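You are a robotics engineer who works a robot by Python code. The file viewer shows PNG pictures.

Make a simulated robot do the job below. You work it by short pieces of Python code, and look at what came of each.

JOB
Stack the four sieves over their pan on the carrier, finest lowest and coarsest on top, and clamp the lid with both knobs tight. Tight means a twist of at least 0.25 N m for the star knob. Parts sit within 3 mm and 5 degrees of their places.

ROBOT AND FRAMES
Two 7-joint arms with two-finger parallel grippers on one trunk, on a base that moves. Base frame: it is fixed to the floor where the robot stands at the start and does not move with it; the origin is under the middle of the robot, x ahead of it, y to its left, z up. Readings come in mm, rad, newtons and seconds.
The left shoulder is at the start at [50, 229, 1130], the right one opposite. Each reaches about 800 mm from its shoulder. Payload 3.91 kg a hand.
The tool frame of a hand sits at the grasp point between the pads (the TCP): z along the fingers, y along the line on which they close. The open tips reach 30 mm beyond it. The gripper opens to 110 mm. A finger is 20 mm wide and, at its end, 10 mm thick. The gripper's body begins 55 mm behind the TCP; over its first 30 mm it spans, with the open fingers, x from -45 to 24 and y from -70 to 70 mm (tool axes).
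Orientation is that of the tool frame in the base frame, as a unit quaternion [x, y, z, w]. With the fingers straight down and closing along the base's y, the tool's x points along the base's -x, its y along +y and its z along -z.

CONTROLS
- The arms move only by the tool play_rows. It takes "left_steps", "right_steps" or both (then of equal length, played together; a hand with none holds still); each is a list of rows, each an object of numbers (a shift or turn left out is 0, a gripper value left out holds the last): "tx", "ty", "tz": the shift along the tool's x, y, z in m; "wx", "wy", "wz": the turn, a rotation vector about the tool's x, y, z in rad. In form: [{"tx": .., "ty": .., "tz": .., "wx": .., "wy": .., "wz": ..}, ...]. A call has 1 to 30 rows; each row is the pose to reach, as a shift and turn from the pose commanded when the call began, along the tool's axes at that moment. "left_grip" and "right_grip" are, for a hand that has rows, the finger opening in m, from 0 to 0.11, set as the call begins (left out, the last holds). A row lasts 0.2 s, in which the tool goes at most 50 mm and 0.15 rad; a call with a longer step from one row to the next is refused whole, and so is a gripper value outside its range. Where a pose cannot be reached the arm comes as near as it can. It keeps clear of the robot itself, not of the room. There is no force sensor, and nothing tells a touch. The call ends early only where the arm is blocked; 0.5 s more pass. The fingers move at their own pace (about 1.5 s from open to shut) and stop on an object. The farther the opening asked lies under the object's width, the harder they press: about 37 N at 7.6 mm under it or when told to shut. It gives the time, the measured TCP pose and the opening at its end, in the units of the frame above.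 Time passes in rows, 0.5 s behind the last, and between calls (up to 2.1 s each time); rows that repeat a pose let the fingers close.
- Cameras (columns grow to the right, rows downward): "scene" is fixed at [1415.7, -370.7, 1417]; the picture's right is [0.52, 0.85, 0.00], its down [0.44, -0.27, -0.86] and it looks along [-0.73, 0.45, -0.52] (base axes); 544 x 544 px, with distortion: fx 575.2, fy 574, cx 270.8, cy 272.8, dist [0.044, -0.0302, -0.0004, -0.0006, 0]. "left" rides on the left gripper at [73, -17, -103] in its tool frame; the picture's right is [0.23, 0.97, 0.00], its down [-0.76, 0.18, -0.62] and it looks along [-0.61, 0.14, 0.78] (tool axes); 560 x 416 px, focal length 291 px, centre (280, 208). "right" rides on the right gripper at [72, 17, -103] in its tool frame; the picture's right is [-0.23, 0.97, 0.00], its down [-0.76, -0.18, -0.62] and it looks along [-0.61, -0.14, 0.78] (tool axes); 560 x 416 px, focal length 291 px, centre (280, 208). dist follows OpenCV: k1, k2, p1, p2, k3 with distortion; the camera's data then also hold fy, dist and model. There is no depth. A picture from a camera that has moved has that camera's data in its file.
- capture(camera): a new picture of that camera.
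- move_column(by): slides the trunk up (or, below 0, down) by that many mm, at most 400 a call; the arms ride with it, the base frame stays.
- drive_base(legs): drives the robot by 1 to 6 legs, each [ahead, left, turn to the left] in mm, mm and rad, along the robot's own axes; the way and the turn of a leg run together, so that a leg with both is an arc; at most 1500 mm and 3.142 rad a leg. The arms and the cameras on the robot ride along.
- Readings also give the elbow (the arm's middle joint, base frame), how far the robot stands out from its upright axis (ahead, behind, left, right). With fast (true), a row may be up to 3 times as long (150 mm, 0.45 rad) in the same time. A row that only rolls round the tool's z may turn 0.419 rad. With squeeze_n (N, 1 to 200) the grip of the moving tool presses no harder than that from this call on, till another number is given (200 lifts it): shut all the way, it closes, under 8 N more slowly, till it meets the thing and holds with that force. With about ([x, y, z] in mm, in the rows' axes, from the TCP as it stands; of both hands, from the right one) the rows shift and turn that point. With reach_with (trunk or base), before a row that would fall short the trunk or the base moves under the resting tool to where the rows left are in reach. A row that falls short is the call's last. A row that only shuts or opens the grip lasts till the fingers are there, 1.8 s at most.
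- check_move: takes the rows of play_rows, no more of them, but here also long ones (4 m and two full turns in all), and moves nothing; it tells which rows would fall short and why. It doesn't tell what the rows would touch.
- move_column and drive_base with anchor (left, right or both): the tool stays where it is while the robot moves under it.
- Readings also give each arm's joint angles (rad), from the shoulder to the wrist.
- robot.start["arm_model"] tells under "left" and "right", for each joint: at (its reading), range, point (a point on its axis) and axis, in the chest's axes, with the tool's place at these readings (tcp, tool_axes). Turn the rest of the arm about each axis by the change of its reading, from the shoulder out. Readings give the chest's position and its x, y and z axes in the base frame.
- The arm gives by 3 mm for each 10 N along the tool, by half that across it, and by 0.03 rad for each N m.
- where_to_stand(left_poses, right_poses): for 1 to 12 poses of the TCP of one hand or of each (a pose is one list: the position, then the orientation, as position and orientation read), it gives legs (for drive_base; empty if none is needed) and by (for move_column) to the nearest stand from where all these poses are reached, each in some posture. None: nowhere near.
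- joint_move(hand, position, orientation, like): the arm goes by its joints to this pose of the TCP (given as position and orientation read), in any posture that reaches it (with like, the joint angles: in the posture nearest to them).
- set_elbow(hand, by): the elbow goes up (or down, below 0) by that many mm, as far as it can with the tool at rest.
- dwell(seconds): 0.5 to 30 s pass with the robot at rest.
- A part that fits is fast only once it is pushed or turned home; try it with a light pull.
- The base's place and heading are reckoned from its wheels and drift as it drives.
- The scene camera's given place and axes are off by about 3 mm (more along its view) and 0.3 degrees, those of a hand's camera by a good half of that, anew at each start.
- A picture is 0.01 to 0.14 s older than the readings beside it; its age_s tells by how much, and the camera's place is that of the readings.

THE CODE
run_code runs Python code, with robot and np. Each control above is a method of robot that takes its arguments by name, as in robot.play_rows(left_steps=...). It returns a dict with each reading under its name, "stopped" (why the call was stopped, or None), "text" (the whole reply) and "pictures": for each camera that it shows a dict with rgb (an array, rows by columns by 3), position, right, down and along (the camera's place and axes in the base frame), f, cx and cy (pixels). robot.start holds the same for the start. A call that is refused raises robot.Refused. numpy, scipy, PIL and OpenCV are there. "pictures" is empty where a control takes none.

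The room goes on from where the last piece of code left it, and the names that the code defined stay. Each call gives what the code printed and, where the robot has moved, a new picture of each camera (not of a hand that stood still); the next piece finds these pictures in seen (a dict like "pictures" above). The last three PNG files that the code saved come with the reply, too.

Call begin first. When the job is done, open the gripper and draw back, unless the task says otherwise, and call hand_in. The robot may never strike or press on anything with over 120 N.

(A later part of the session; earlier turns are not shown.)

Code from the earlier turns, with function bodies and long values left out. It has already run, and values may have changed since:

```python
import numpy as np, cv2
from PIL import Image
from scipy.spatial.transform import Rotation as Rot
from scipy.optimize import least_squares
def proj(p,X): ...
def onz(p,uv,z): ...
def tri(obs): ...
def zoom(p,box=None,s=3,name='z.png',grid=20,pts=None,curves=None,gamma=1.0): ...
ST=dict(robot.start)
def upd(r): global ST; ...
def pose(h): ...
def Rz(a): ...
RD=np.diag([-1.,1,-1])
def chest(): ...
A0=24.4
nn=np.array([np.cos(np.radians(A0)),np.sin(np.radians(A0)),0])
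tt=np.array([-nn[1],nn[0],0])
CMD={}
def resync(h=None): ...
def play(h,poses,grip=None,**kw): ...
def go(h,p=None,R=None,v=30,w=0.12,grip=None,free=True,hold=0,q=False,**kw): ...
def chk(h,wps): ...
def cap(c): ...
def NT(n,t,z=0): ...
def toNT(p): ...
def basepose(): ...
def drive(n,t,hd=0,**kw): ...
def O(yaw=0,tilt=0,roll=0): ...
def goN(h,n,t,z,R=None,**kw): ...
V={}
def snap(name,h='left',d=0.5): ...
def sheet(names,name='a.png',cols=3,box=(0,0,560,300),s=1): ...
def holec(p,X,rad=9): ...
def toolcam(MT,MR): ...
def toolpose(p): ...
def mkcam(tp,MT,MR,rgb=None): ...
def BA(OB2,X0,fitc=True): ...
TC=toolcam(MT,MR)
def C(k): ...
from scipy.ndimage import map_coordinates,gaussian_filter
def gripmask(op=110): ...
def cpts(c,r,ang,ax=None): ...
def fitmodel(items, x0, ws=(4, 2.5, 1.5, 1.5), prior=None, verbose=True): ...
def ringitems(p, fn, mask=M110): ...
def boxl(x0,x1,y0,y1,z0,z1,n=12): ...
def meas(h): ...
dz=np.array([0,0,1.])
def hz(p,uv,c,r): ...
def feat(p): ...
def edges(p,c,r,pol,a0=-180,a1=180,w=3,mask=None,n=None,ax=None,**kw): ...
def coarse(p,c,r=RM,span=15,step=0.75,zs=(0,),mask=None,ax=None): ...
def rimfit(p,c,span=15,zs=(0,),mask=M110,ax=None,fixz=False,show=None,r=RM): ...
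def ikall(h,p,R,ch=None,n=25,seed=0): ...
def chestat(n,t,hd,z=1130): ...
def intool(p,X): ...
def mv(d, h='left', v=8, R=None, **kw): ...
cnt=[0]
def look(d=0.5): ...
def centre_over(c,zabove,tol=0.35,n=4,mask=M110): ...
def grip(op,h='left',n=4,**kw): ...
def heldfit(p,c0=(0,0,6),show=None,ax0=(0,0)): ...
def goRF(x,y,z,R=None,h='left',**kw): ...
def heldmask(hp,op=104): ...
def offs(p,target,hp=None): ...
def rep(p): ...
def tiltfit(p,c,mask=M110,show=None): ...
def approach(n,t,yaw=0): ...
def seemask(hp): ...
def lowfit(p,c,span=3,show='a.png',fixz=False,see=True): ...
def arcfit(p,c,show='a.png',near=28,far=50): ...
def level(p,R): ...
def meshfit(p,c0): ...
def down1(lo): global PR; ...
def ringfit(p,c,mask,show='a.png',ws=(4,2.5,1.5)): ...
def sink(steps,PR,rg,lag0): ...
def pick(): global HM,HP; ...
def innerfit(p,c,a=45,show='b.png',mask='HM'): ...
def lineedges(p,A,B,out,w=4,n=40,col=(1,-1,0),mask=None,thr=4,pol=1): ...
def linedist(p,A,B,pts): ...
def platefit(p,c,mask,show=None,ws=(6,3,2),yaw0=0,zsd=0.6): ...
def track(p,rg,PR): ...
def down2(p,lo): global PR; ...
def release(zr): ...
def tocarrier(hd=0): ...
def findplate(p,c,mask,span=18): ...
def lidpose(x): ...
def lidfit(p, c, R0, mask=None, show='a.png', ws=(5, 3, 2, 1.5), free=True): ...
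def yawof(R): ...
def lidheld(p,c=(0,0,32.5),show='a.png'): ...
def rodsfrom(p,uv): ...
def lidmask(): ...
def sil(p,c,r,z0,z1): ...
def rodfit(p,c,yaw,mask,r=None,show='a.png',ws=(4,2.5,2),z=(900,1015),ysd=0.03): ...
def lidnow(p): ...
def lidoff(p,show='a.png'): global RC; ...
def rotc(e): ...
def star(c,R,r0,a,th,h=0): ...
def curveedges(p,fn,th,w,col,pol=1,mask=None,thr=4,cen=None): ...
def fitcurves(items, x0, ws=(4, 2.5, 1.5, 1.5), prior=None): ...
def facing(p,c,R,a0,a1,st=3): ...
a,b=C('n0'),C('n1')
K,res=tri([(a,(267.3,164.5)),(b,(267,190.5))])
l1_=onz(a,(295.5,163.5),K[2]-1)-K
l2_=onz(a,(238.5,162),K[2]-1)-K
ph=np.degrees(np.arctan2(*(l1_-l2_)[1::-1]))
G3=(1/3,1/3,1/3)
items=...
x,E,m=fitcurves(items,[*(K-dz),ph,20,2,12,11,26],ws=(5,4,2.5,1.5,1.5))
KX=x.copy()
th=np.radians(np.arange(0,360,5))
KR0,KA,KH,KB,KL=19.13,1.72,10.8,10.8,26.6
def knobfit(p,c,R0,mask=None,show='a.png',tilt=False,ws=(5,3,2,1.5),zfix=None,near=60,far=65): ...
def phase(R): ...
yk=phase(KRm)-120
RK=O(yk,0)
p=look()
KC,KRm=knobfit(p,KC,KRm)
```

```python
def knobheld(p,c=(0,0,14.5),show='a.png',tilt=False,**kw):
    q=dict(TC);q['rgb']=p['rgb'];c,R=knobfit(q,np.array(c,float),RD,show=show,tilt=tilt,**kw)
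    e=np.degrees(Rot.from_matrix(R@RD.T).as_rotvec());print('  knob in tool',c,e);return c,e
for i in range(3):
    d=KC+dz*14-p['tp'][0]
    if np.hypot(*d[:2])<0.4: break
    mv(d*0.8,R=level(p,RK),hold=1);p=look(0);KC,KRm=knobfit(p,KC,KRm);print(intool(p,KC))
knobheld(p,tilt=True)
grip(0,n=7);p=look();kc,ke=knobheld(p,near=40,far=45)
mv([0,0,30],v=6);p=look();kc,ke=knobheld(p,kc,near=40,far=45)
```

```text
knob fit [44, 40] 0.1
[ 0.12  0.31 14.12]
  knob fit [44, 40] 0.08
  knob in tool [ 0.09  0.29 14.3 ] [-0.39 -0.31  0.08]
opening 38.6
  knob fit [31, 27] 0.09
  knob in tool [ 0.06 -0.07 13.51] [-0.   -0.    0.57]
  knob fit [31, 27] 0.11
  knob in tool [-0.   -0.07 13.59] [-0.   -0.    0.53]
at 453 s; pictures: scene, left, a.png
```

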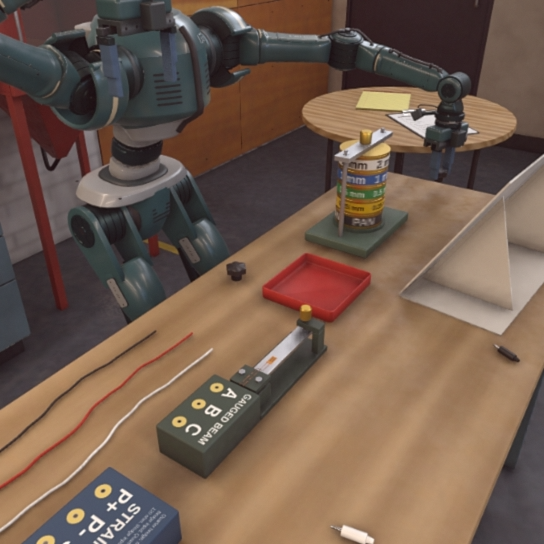

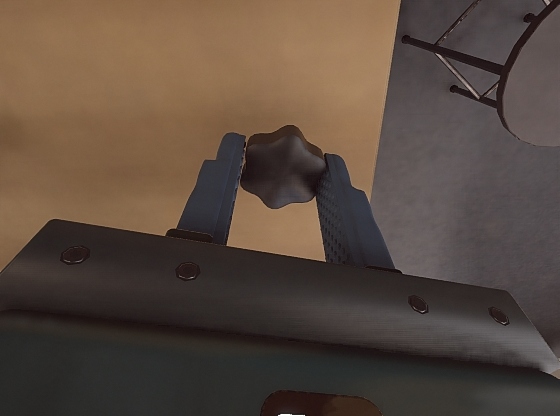

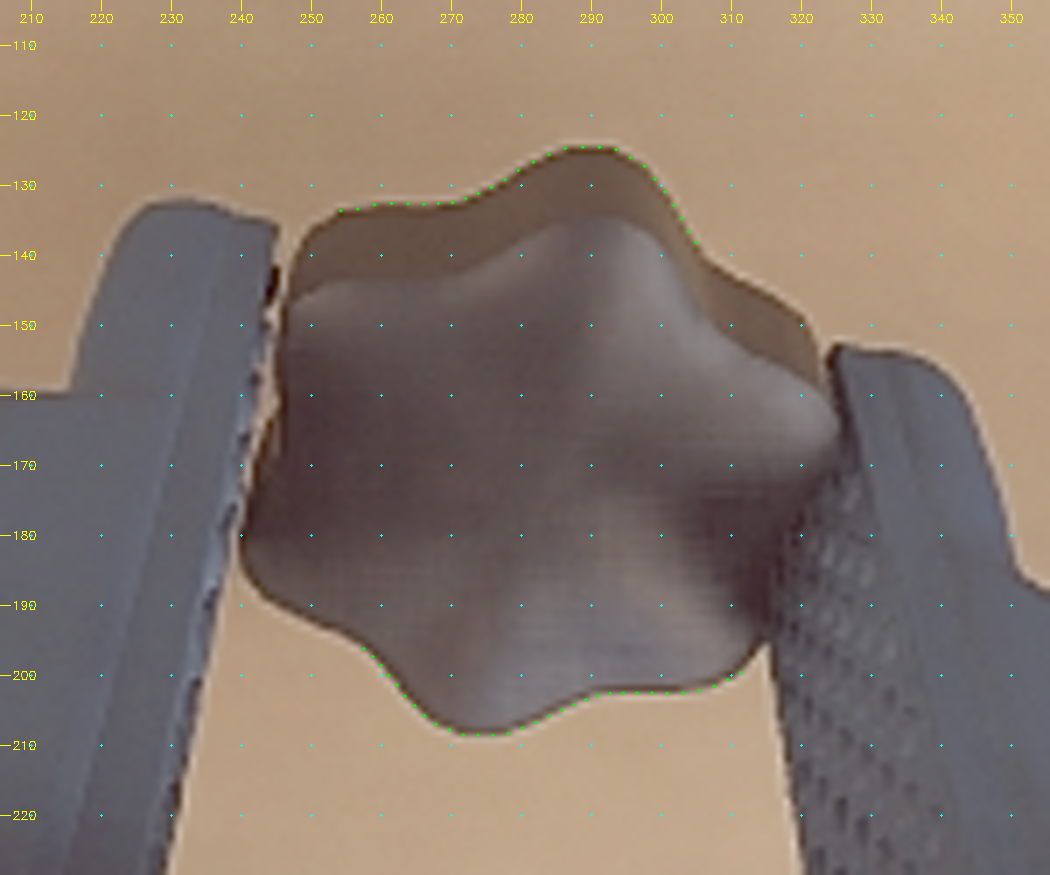

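```python
KH_=np.array([0,-0.05,13.8])
goN('left',700,440,1010,O(-19,0),v=25)
r=upd(robot.move_column(by=100));resync();print(ST['chest position'],toNT(pose('left')[0]))
goN('left',660,330,1115,O(0,0),v=25)
goN('left',678,224,1100,O(0,0),v=15);p=look();knobheld(p,kc,near=40,far=45,show=None)
zoom(p,(20,0,420,240),4,'a.png',grid=10,gamma=0.8);
```

```text
left NT [ 701.41  440.71 1011.8 ] err [1.41 0.71 1.8 ] [0.22 0.24 0.1 ] open 38.6 q [ 1.75  0.9  -1.73  1.13  1.67 -1.61 -0.1 ]
[124.9, 87.2, 1252.8] [ 700.79  441.54 1110.2 ]
left NT [ 659.64  329.75 1115.6 ] err [-0.36 -0.25  0.6 ] [-0.18 -0.27  0.09] open 38.6 q [ 1.78  0.91 -1.72  1.53  1.7  -1.59  0.61]
left NT [ 679.38  224.17 1100.9 ] err [1.38 0.17 0.9 ] [-0.05  0.22 -0.27] open 38.6 q [ 1.75  0.64 -1.73  1.46  1.72 -1.54  0.8 ]
  knob fit [25, 27] 0.09
  knob in tool [-0.06 -0.14 13.62] [-0.   -0.    0.79]
at 461 s; pictures: scene, right, left, a.png
```

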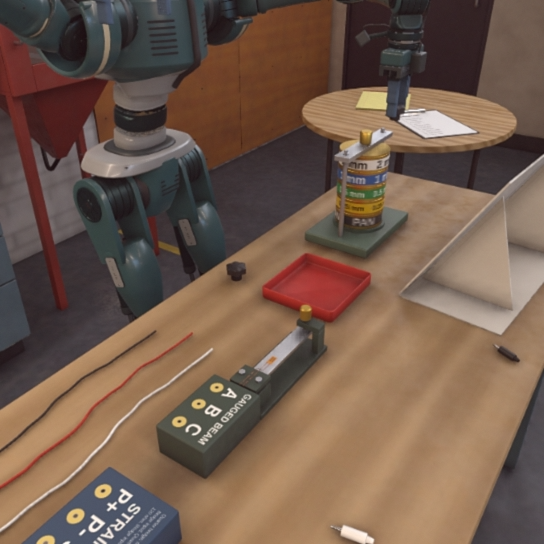

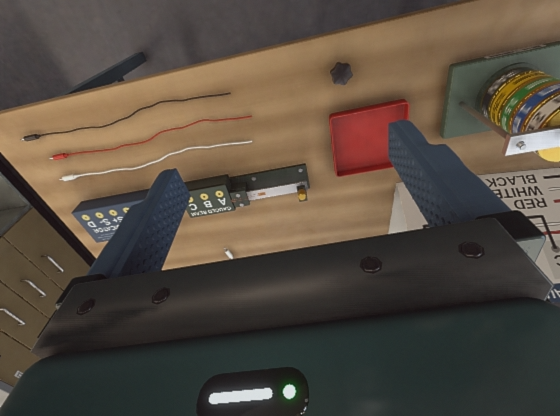

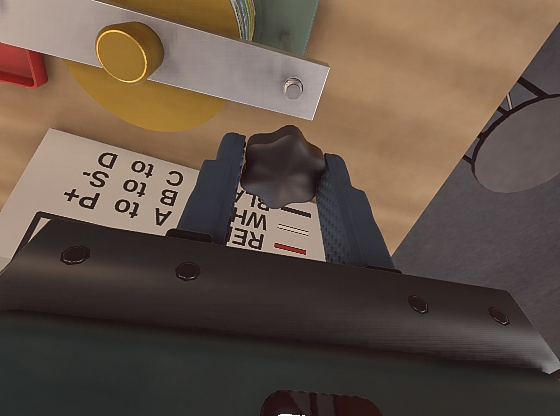

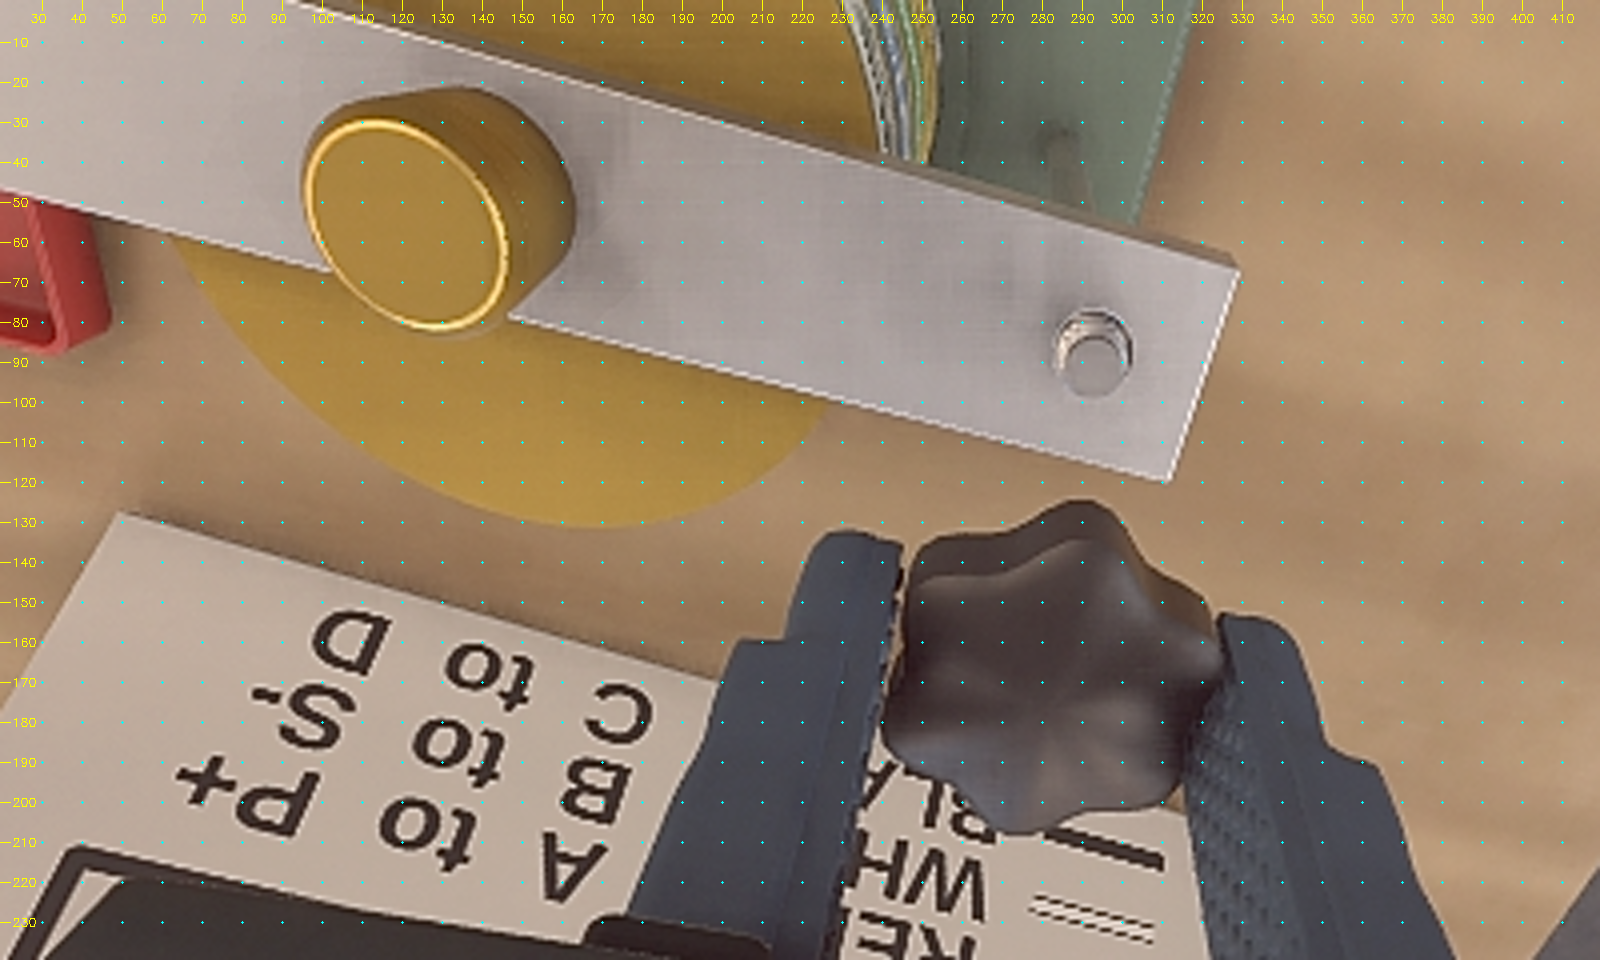

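```python
BW,BL,HR,HZ=16.0,103.7,10.9,24.5
def knobmask(op=38.6):
    m=gripmask(op).copy();a=np.radians(np.arange(0,360,5))
    P=np.vstack([cpts(KH_+dz*h,r,a) for h,r in((-1,21.5),(11,21.5),(27,11.5))])
    m2=np.ones_like(m);cv2.fillConvexPoly(m2,np.round(cv2.convexHull(proj(TC,P).astype(np.float32))).astype(np.int32),0);return m*cv2.erode(m2,np.ones((7,7)))
KM=knobmask()
def barfit(p,x0,mask,show='a.png',ws=(5,3,2),dims=False,box=(0,0,560,280),s=3):
    def geo(x):
        e1=Rz(x[3])@nn;e2=Rz(x[3])@tt;c=x[:3];bw,bl,hr,hz_=x[4:8]
        L=[(c+s*e1*bw-e2*100,c+s*e1*bw+e2*100,s*e1) for s in(1,-1)]+[(c+s*e2*bl-e1*14,c+s*e2*bl+e1*14,s*e2) for s in(1,-1)]
        return L,c+dz*hz_,hr
    d0=np.array([BW,BL,HR,HZ]);x=np.r_[x0[:4],d0];m=mask.copy()
    a=np.radians(np.arange(0,360,15));P=np.vstack([cpts(x[:3]+dz*h,14.5,a) for h in(0,26)]);m2=np.ones_like(m)
    if ((P-p['position'])@p['along']).min()>20: cv2.fillConvexPoly(m2,np.round(cv2.convexHull(proj(p,P).astype(np.float32))).astype(np.int32),0)
    for w in ws:
        L,hc,hr=geo(x)
        E=[lineedges(p,*l,w=w,mask=m*m2,col=(0,0,1),pol=-1,thr=8,n=80 if i<2 else 24) for i,l in enumerate(L)];eh=edges(p,hc,hr,'r',w=w,mask=m,n=50)
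        def f(x):
            L,hc,hr=geo(x);r=[linedist(p,l[0],l[1],e) for l,e in zip(L,E)]
            if len(eh): r.append(((proj(p,cpts(hc,hr,eh[:,0]))-eh[:,1:3])*eh[:,3:5]).sum(1))
            return np.concatenate(r+[(x[4:]-d0)*(0.05 if dims else 100),[(x[2]-1028.4)*(5 if dims else 0.5)]])
        r=least_squares(f,x,loss='soft_l1' if w>2 else 'cauchy',f_scale=0.3);x=r.x
    if show: zoom(p,box,s,show,curves=E+[eh[:,1:3]])
    return x,[len(e) for e in E]+[len(eh)],np.median(np.abs(r.fun))
x,n,m=barfit(p,np.r_[NT(652,139.7,1028.4),-1.1],KM,dims=True,ws=(8,5,3,2));print(toNT(x[:3]),x[3:],n,m)
q=C('d0');x2,n,m=barfit(q,np.r_[NT(652,139.7,1028.4),-1.1],gripmask(60),dims=True,show='b.png');print(toNT(x2[:3]),x2[3:],n,m)
```

```text
[ 651.98  140.19 1028.4 ] [ -1.29  15.95 101.75  11.35  24.77] [56, 46, 24, 0, 34] 0.08029786010266
[ 651.79  139.59 1028.4 ] [ -1.24  16.01 101.99  10.96  24.35] [47, 80, 24, 24, 50] 0.10337770405947115
at 461 s; pictures: a.png, b.png
```

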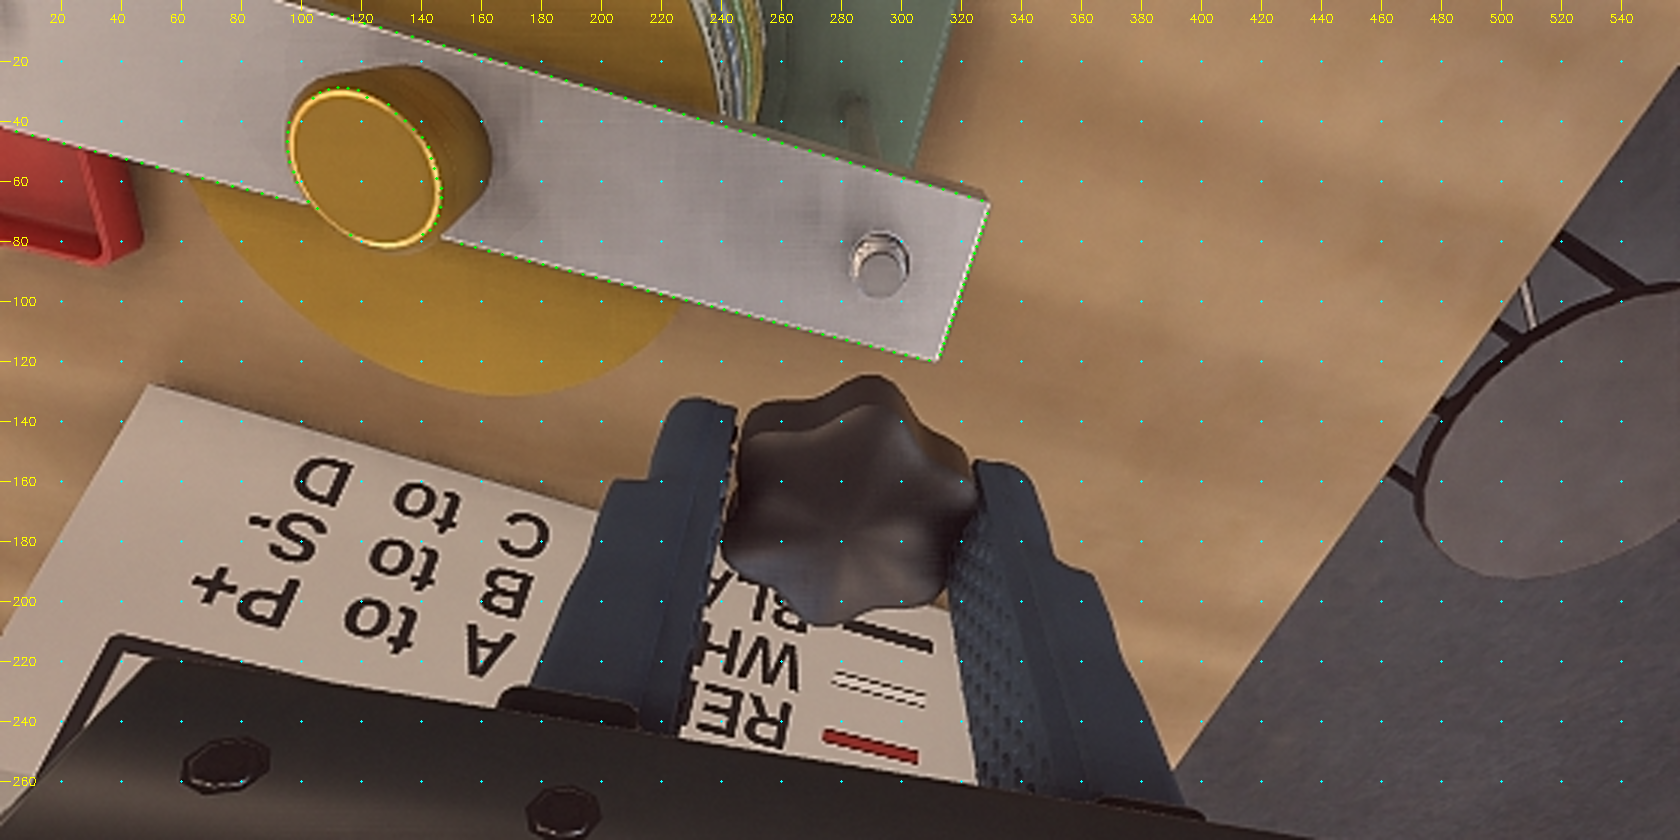

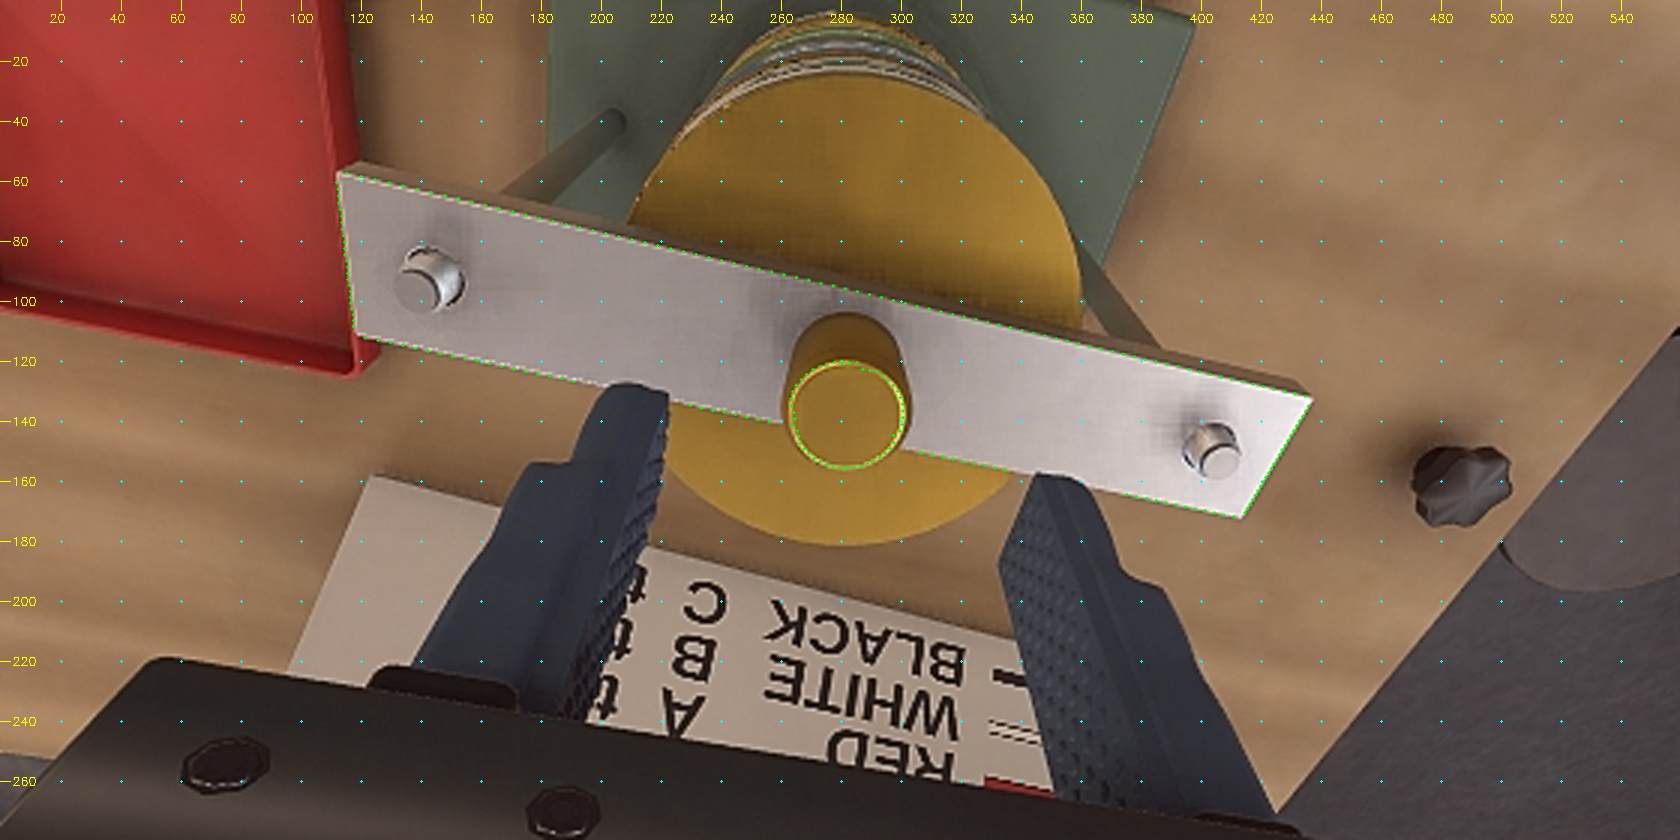

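```python
BW,BL,HR,HZ=16.0,102.0,11.05,24.45
def inlid(x,X): return toNT(Rz(-x[3])@(X-x[:3]))
x2,_,_=barfit(q,x2,gripmask(60),show=None);BX,n,m=barfit(p,x,KM,show=None);print(toNT(x2[:3]),toNT(BX[:3]),BX[3],n,m)
print([inlid(x2,X) for X in onz(q,[(139.3,96.7),(406.2,153.0)],x2[2]+8.3)],inlid(BX,onz(p,(293,91.2),BX[2]+8.3)))
R2,res=tri([(q,(406.2,153.0)),(p,(293,91.2))]);print(toNT(R2),res)
zoom(q,(120,70,170,120),10,'b.png',grid=5,pts=[(139.3,96.7)]);b1=np.array(Image.open('b.png'));zoom(q,(380,125,430,175),10,'b.png',grid=5,pts=[(406.2,153.0)]);b2=np.array(Image.open('b.png'));b3=zoom(p,(268,62,318,112),10,'b.png',grid=5,pts=[(293,91.2)]);Image.fromarray(np.hstack([b1,b2,b3])).save('b.png')
```

```text
[ 651.78  139.57 1028.36] [ 651.97  139.92 1028.38] -1.3219490545291905 [56, 45, 24, 0, 34] 0.07032411734076033
[array([  0.22, -85.  ,   8.3 ]), array([-0.84, 84.49,  8.3 ])] [-0.58 84.59  8.3 ]
[ 653.46  224.69 1035.52] [[-0.2, 0.3], [0.2, -0.3]]
at 461 s; pictures: b.png
```

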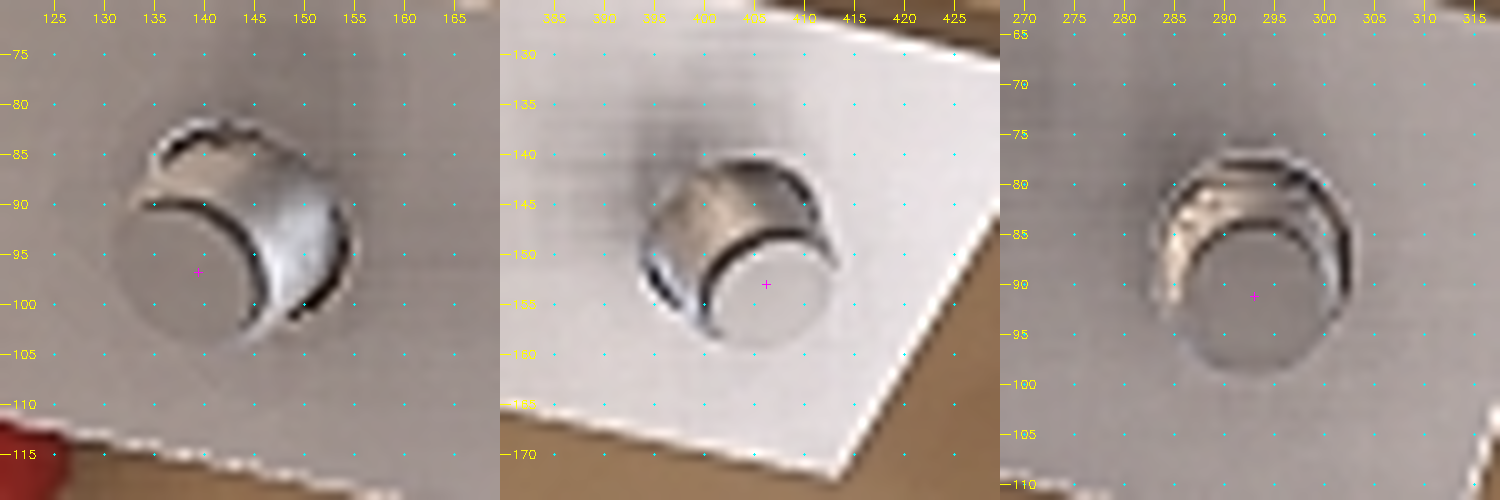

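```python
ROD={2:np.array([-0.55,84.7,8.1]),1:np.array([0.3,-85.3,8.1])}
def rodpos(x,k): return x[:3]+Rz(x[3])@NT(*ROD[k])
def bossoff(p,k,show='a.png',mask=None):
    global BX
    BX,n,m=barfit(p,BX,KM if mask is None else mask,show=show,ws=(4,2.5,2));a,R=p['tp'];b=a+R@(KH_+dz*KL);d=rodpos(BX,k)-b
    tl=np.degrees(np.cross(R[:,2],-dz))
    print('  rod-boss',toNT(d),'tilt',toNT(tl)[:2],n,round(m,2),'barz',round(BX[2],1),'lag',round(a[2]-CMD['left'][0][2],1),'q',ST['left_joint angles'][5:]);return d
yaw=30.;T=rodpos(BX,2)+dz*(KH_[2]+KL)
mv(T+dz*20-p['tp'][0],R=O(yaw,0),v=8,hold=1);p=look();d=bossoff(p,2)
mv(d+dz*4,R=level(p,O(yaw,0)),v=4,hold=1)
for i in range(4):
    p=look();d=bossoff(p,2)
    if np.hypot(*d[:2])<0.4: break
    mv([d[0]*.75,d[1]*.75,0],hold=1)
```

```text
rod-boss [  0.     0.38 -21.4 ] tilt [-0.07  0.04] [22, 36, 0, 0, 23] 0.09 barz 1027.5 lag 1.0 q [-1.517, 1.389]
  rod-boss [-0.07 -0.74 -4.1 ] tilt [-0.15 -0.05] [18, 30, 0, 0, 23] 0.13 barz 1027.3 lag 0.9 q [-1.487, 1.398]
  rod-boss [-0.62  0.13 -3.96] tilt [-0.11 -0.07] [17, 30, 0, 0, 17] 0.12 barz 1026.0 lag -0.5 q [-1.487, 1.398]
  rod-boss [ 0.85 -0.1  -3.89] tilt [-0.09 -0.01] [18, 29, 0, 0, 23] 0.14 barz 1027.3 lag 0.7 q [-1.487, 1.401]
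  rod-boss [ 0.24  0.69 -4.03] tilt [-0.09 -0.05] [16, 30, 0, 0, 24] 0.12 barz 1026.5 lag 0.1 q [-1.487, 1.401]
at 469 s; pictures: scene, left, a.png
```

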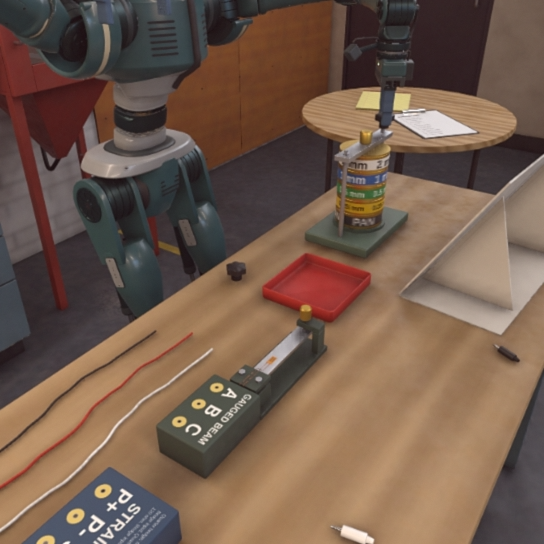

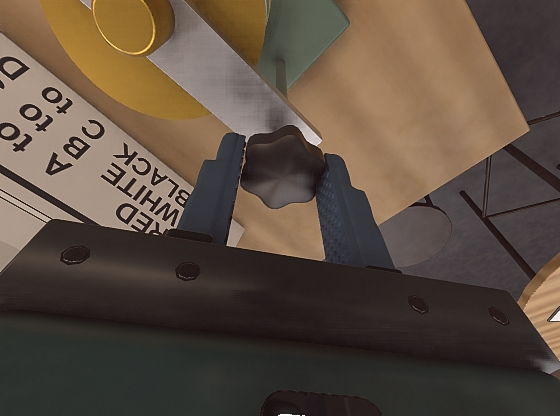

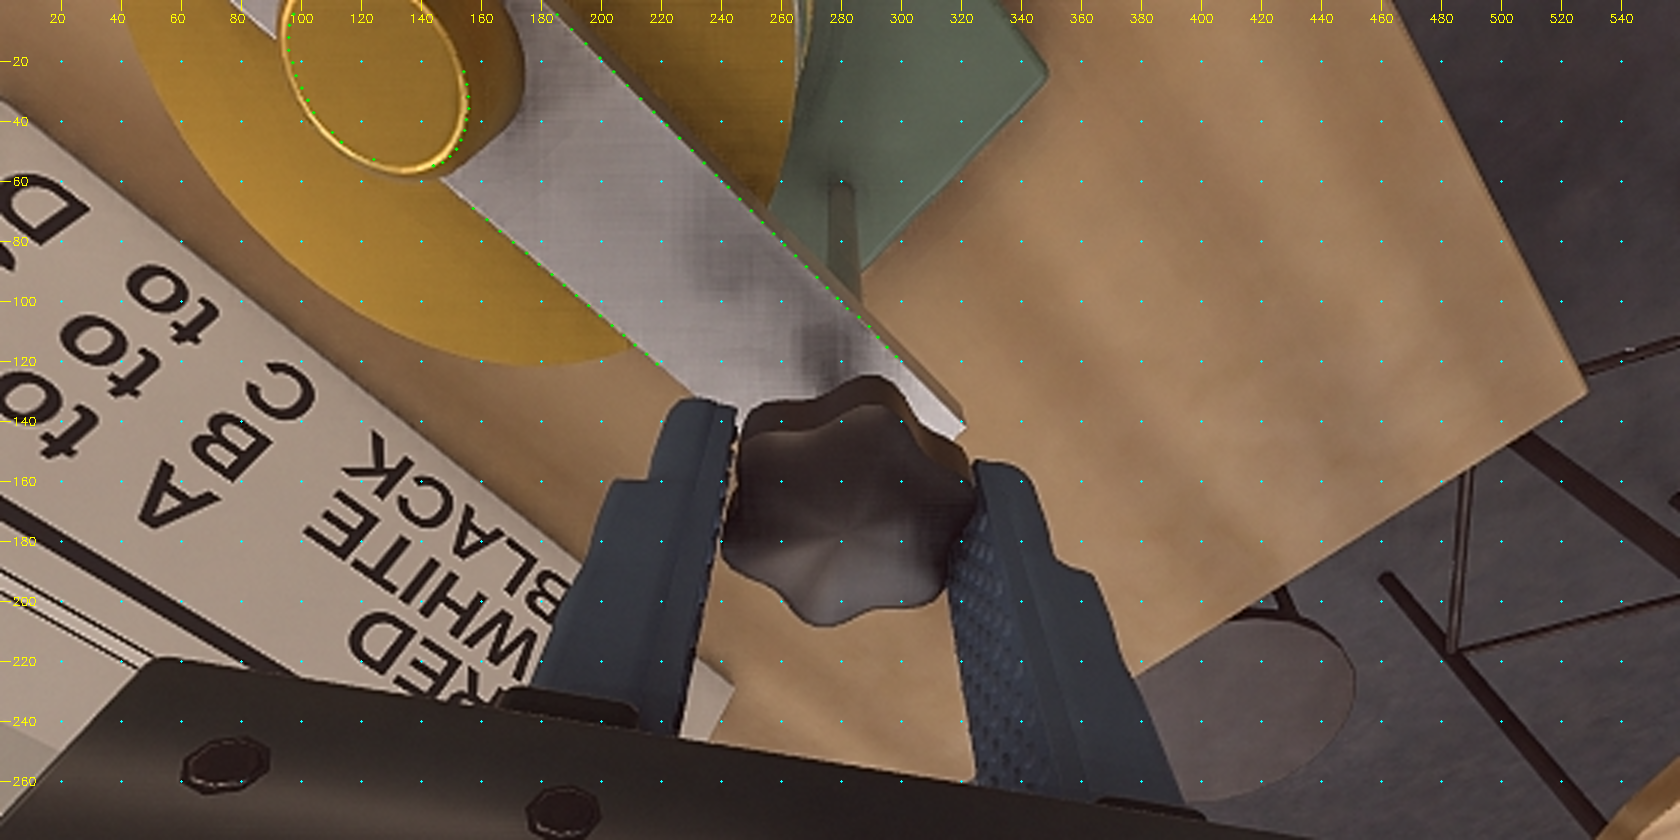

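```python
def thinridge(p,c,r,w,mask,n=50):
    ang=np.linspace(0,2*np.pi,n,endpoint=False);uv=proj(p,cpts(c,r,ang));tg=proj(p,cpts(c,r,ang+1e-3))-uv;tg/=np.linalg.norm(tg,axis=1,keepdims=True);nr=np.c_[tg[:,1],-tg[:,0]]
    y=p['rgb'].astype(float)[...,:2].mean(2);g=gaussian_filter(y,0.7)-gaussian_filter(y,2);s=np.arange(-w,w+.01,.25);out=[]
    for i,(u,v) in enumerate(uv):
        if not(3<u<556 and 3<v<412) or not mask[int(v),int(u)]: continue
        pr=np.mean([map_coordinates(g,[v+s*nr[i,1]+k*tg[i,1],u+s*nr[i,0]+k*tg[i,0]],order=1) for k in(-1,0,1)],0);j=np.argmax(pr)
        if j in(0,len(s)-1) or pr[j]<5: continue
        k=np.arange(max(j-3,0),min(j+4,len(s)));wt=np.clip(pr[k]-.6*pr[j],0,None);out.append((ang[i],*(uv[i]+nr[i]*(s[k]*wt).sum()/wt.sum()),*nr[i]))
    return np.array(out).reshape(-1,5)
def barfit(p,x0,mask,show='a.png',ws=(5,3,2),dims=False,box=(0,0,560,280),s=3):
    def geo(x):
        e1=Rz(x[3])@nn;e2=Rz(x[3])@tt;c=x[:3];bw,bl,hr,hz_=x[4:8]
        L=[(c+s*e1*bw-e2*100,c+s*e1*bw+e2*100,s*e1) for s in(1,-1)]+[(c+s*e2*bl-e1*14,c+s*e2*bl+e1*14,s*e2) for s in(1,-1)]
        return L,c+dz*hz_,hr
    d0=np.array([BW,BL,HR,HZ]);x=np.r_[x0[:4],d0];m=mask.copy()
    a=np.radians(np.arange(0,360,15));P=np.vstack([cpts(x[:3]+dz*h,14.5,a) for h in(0,26)]);m2=np.ones_like(m)
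    if ((P-p['position'])@p['along']).min()>20: cv2.fillConvexPoly(m2,np.round(cv2.convexHull(proj(p,P).astype(np.float32))).astype(np.int32),0)
    for w in ws:
        L,hc,hr=geo(x)
        E=[lineedges(p,*l,w=w,mask=m*m2,col=(0,0,1),pol=-1,thr=8,n=80 if i<2 else 24) for i,l in enumerate(L)];eh=thinridge(p,hc,hr,w+1,m)
        def f(x):
            L,hc,hr=geo(x);r=[linedist(p,l[0],l[1],e) for l,e in zip(L,E)]
            if len(eh): r.append(((proj(p,cpts(hc,hr,eh[:,0]))-eh[:,1:3])*eh[:,3:5]).sum(1))
            return np.concatenate(r+[(x[4:]-d0)*(0.05 if dims else 100),[(x[2]-1028.4)*(5 if dims else 0.5)],(x[:2]-x0[:2])*0.05])
        r=least_squares(f,x,loss='soft_l1' if w>2 else 'cauchy',f_scale=0.3);x=r.x
    if show: zoom(p,box,s,show,curves=E+[eh[:,1:3]])
    return x,[len(e) for e in E]+[len(eh)],np.median(np.abs(r.fun))
pk=[C('v%d'%i) for i in range(cnt[0]-5,cnt[0]+1)]
for q_,mk in((C('d0'),gripmask(60)),(pk[0],KM)):
    x,n,m=barfit(q_,BX,mk,dims=True,show=None);print(toNT(x[:3]),x[3:],n,m)
```

```text
[ 651.78  139.6  1028.4 ] [ -1.24  16.01 101.99  10.8   24.65] [47, 80, 24, 24, 50] 0.08321671642819285
[ 651.97  140.17 1028.4 ] [ -1.29  15.95 101.76  10.76  24.77] [56, 46, 24, 0, 50] 0.07140397993931233
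at 469 s; pictures: none, as the robot has not moved
```

```python
BW,BL,HR,HZ=16.0,101.9,10.8,24.7
x,n,m=barfit(pk[0],BX,KM,show=None);print(inlid(x,onz(pk[0],(293,91.2),x[2]+8.1)))
x,n,m=barfit(C('d0'),BX,gripmask(60),show=None);print([inlid(x,X) for X in onz(C('d0'),[(138.4,97.1),(406.4,153.3)],x[2]+8.1)])
p=look();d=bossoff(p,2)
rp=rodpos(BX,2);cur=[proj(p,A+(B-A)*np.linspace(0,1,25)[:,None]) for A,B,_ in sil(p,rp,4.68,850,1015)]
zoom(p,(230,40,350,170),8,'b.png',grid=10,curves=cur,pts=proj(p,BX[:3]+Rz(BX[3])@NT(-16,101.9)));
```

```text
[-0.51 84.5   8.1 ]
[array([  0.65, -85.55,   8.1 ]), array([-0.61, 84.73,  8.1 ])]
  rod-boss [-0.85 -0.12 -2.99] tilt [-0.08 -0.07] [17, 30, 0, 0, 34] 0.12 barz 1028.1 lag 0.6 q [-1.487, 1.398]
at 470 s; pictures: scene, a.png, b.png
```

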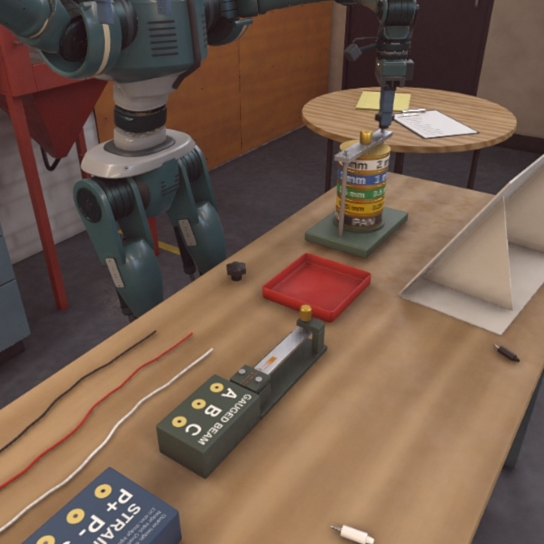

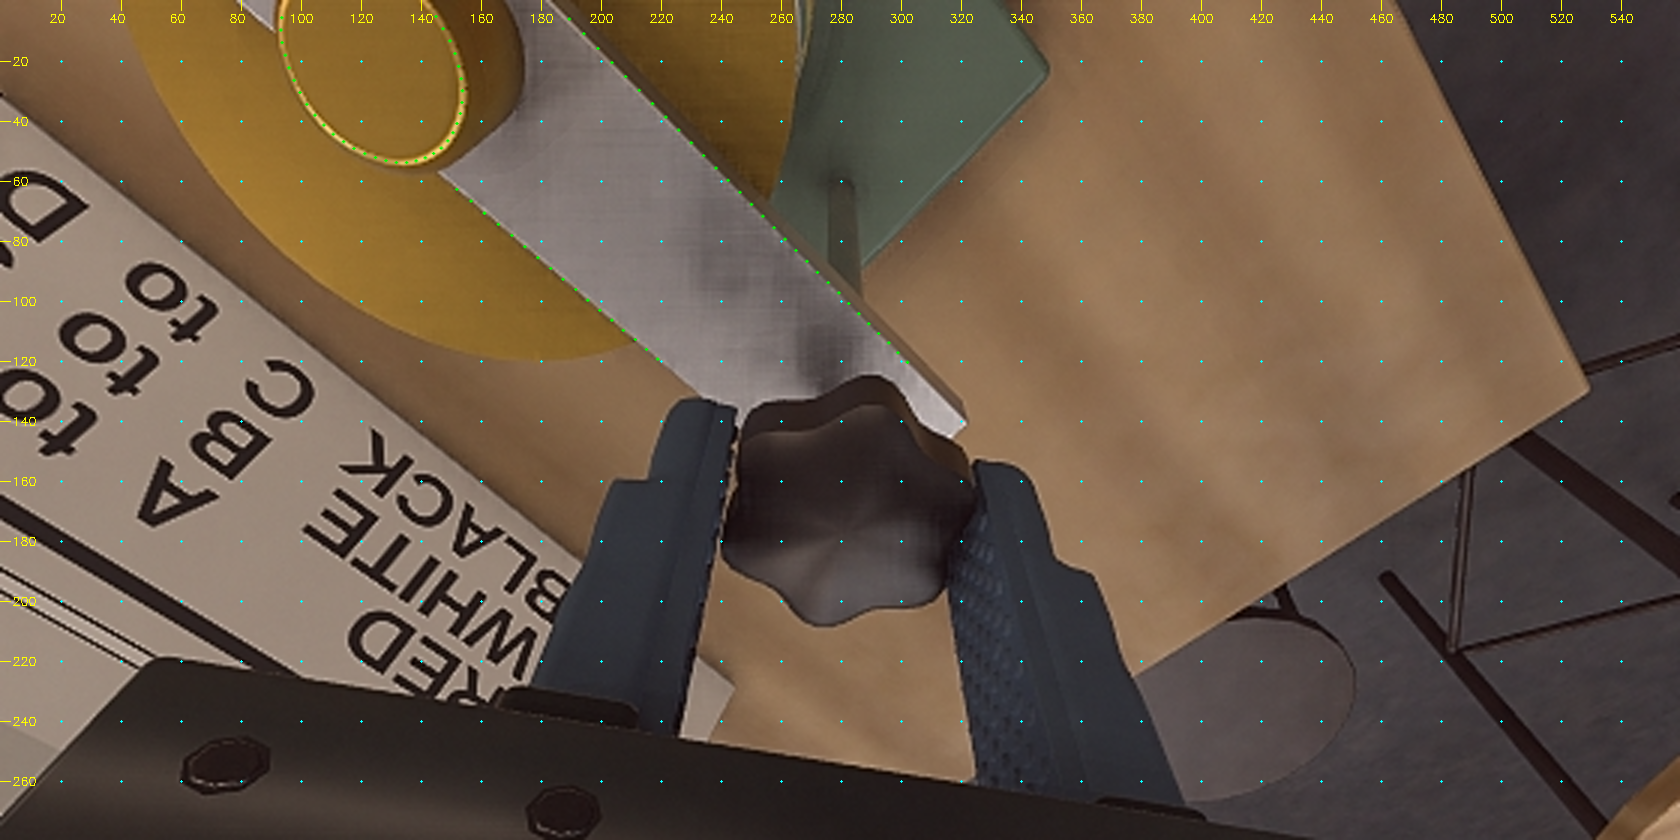

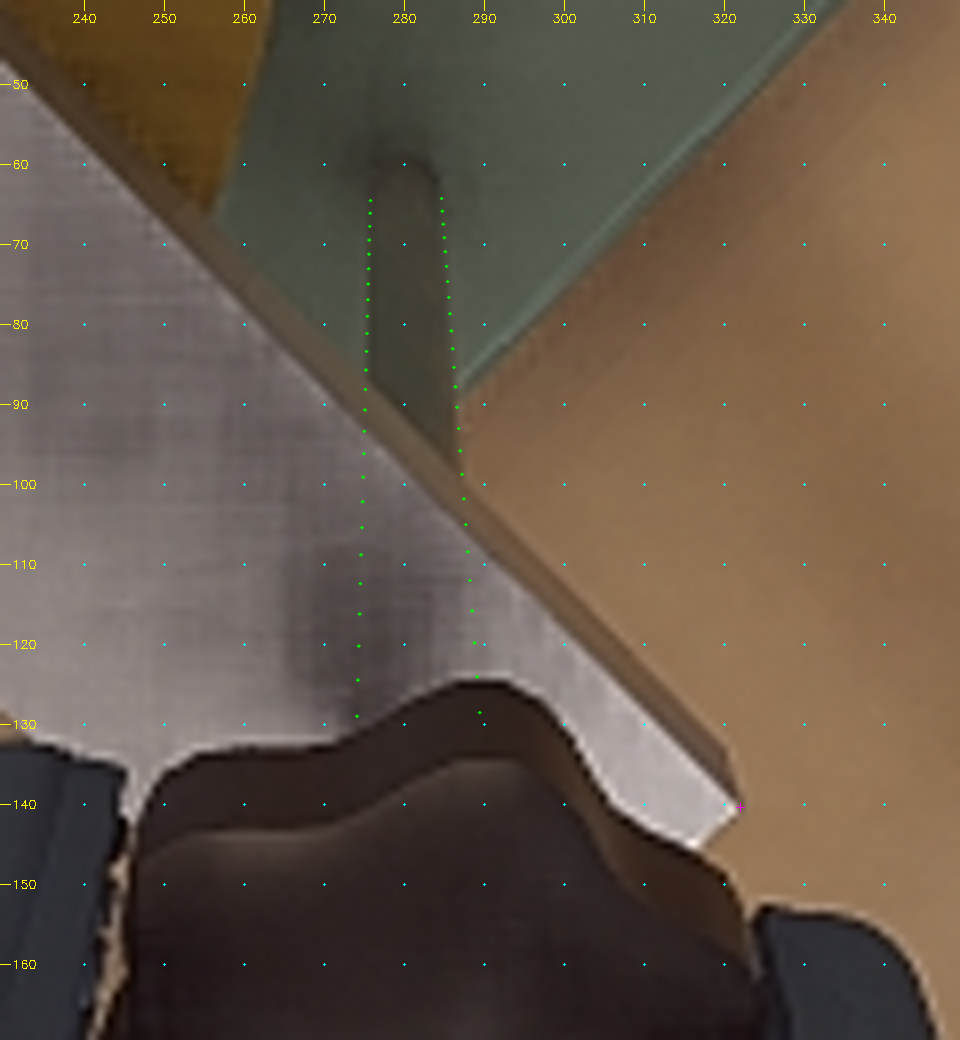

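```python
ROD={2:np.array([-0.55,84.6,8.1]),1:np.array([0.5,-85.4,8.1])}
def lowerknob(k,d,steps,lim=2.3):
    ref=CMD['left'][0][2]+d[2]   # commanded z at which the boss meets the rod top, when free
    for s in steps:
        g=0.6 if np.hypot(*d[:2])>0.45 else 0
        mv([d[0]*g,d[1]*g,-s],v=2,hold=1);p=look(0);d=bossoff(p,k);push=(ref-CMD['left'][0][2])-d[2];print('     push',round(push,1))
        if push>lim: break
    return p,d,ref
p,d,ref=lowerknob(2,d,[1.5,1.5,1.5,1.5,1.5,1.5,1.5]);knobheld(p,kc,near=40,far=45,show='b.png');
```

```text
rod-boss [-1.04 -0.18 -2.38] tilt [-0.05 -0.02] [17, 27, 0, 0, 34] 0.08 barz 1026.8 lag 0.3 q [-1.485, 1.398]
     push 0.9
  rod-boss [ 0.3  -0.67 -0.3 ] tilt [-0.14 -0.01] [18, 29, 0, 0, 36] 0.13 barz 1027.9 lag 0.8 q [-1.482, 1.401]
     push 0.3
  rod-boss [ 0.2  -0.28  0.35] tilt [-0.12 -0.01] [17, 28, 0, 0, 36] 0.14 barz 1027.0 lag 0.7 q [-1.482, 1.401]
     push 1.2
  rod-boss [-0.05 -0.1   1.74] tilt [ 0.03 -0.01] [18, 23, 0, 0, 36] 0.11 barz 1027.7 lag 1.6 q [-1.478, 1.401]
     push 1.3
  rod-boss [-0.05 -0.07  1.88] tilt [0.08 0.12] [17, 24, 0, 0, 36] 0.11 barz 1027.9 lag 3.1 q [-1.477, 1.403]
     push 2.6
  knob fit [31, 27] 0.1
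  knob in tool [-0.01 -0.09 13.59] [-0.   -0.    0.47]
at 472 s; pictures: scene, left, a.png, b.png
```

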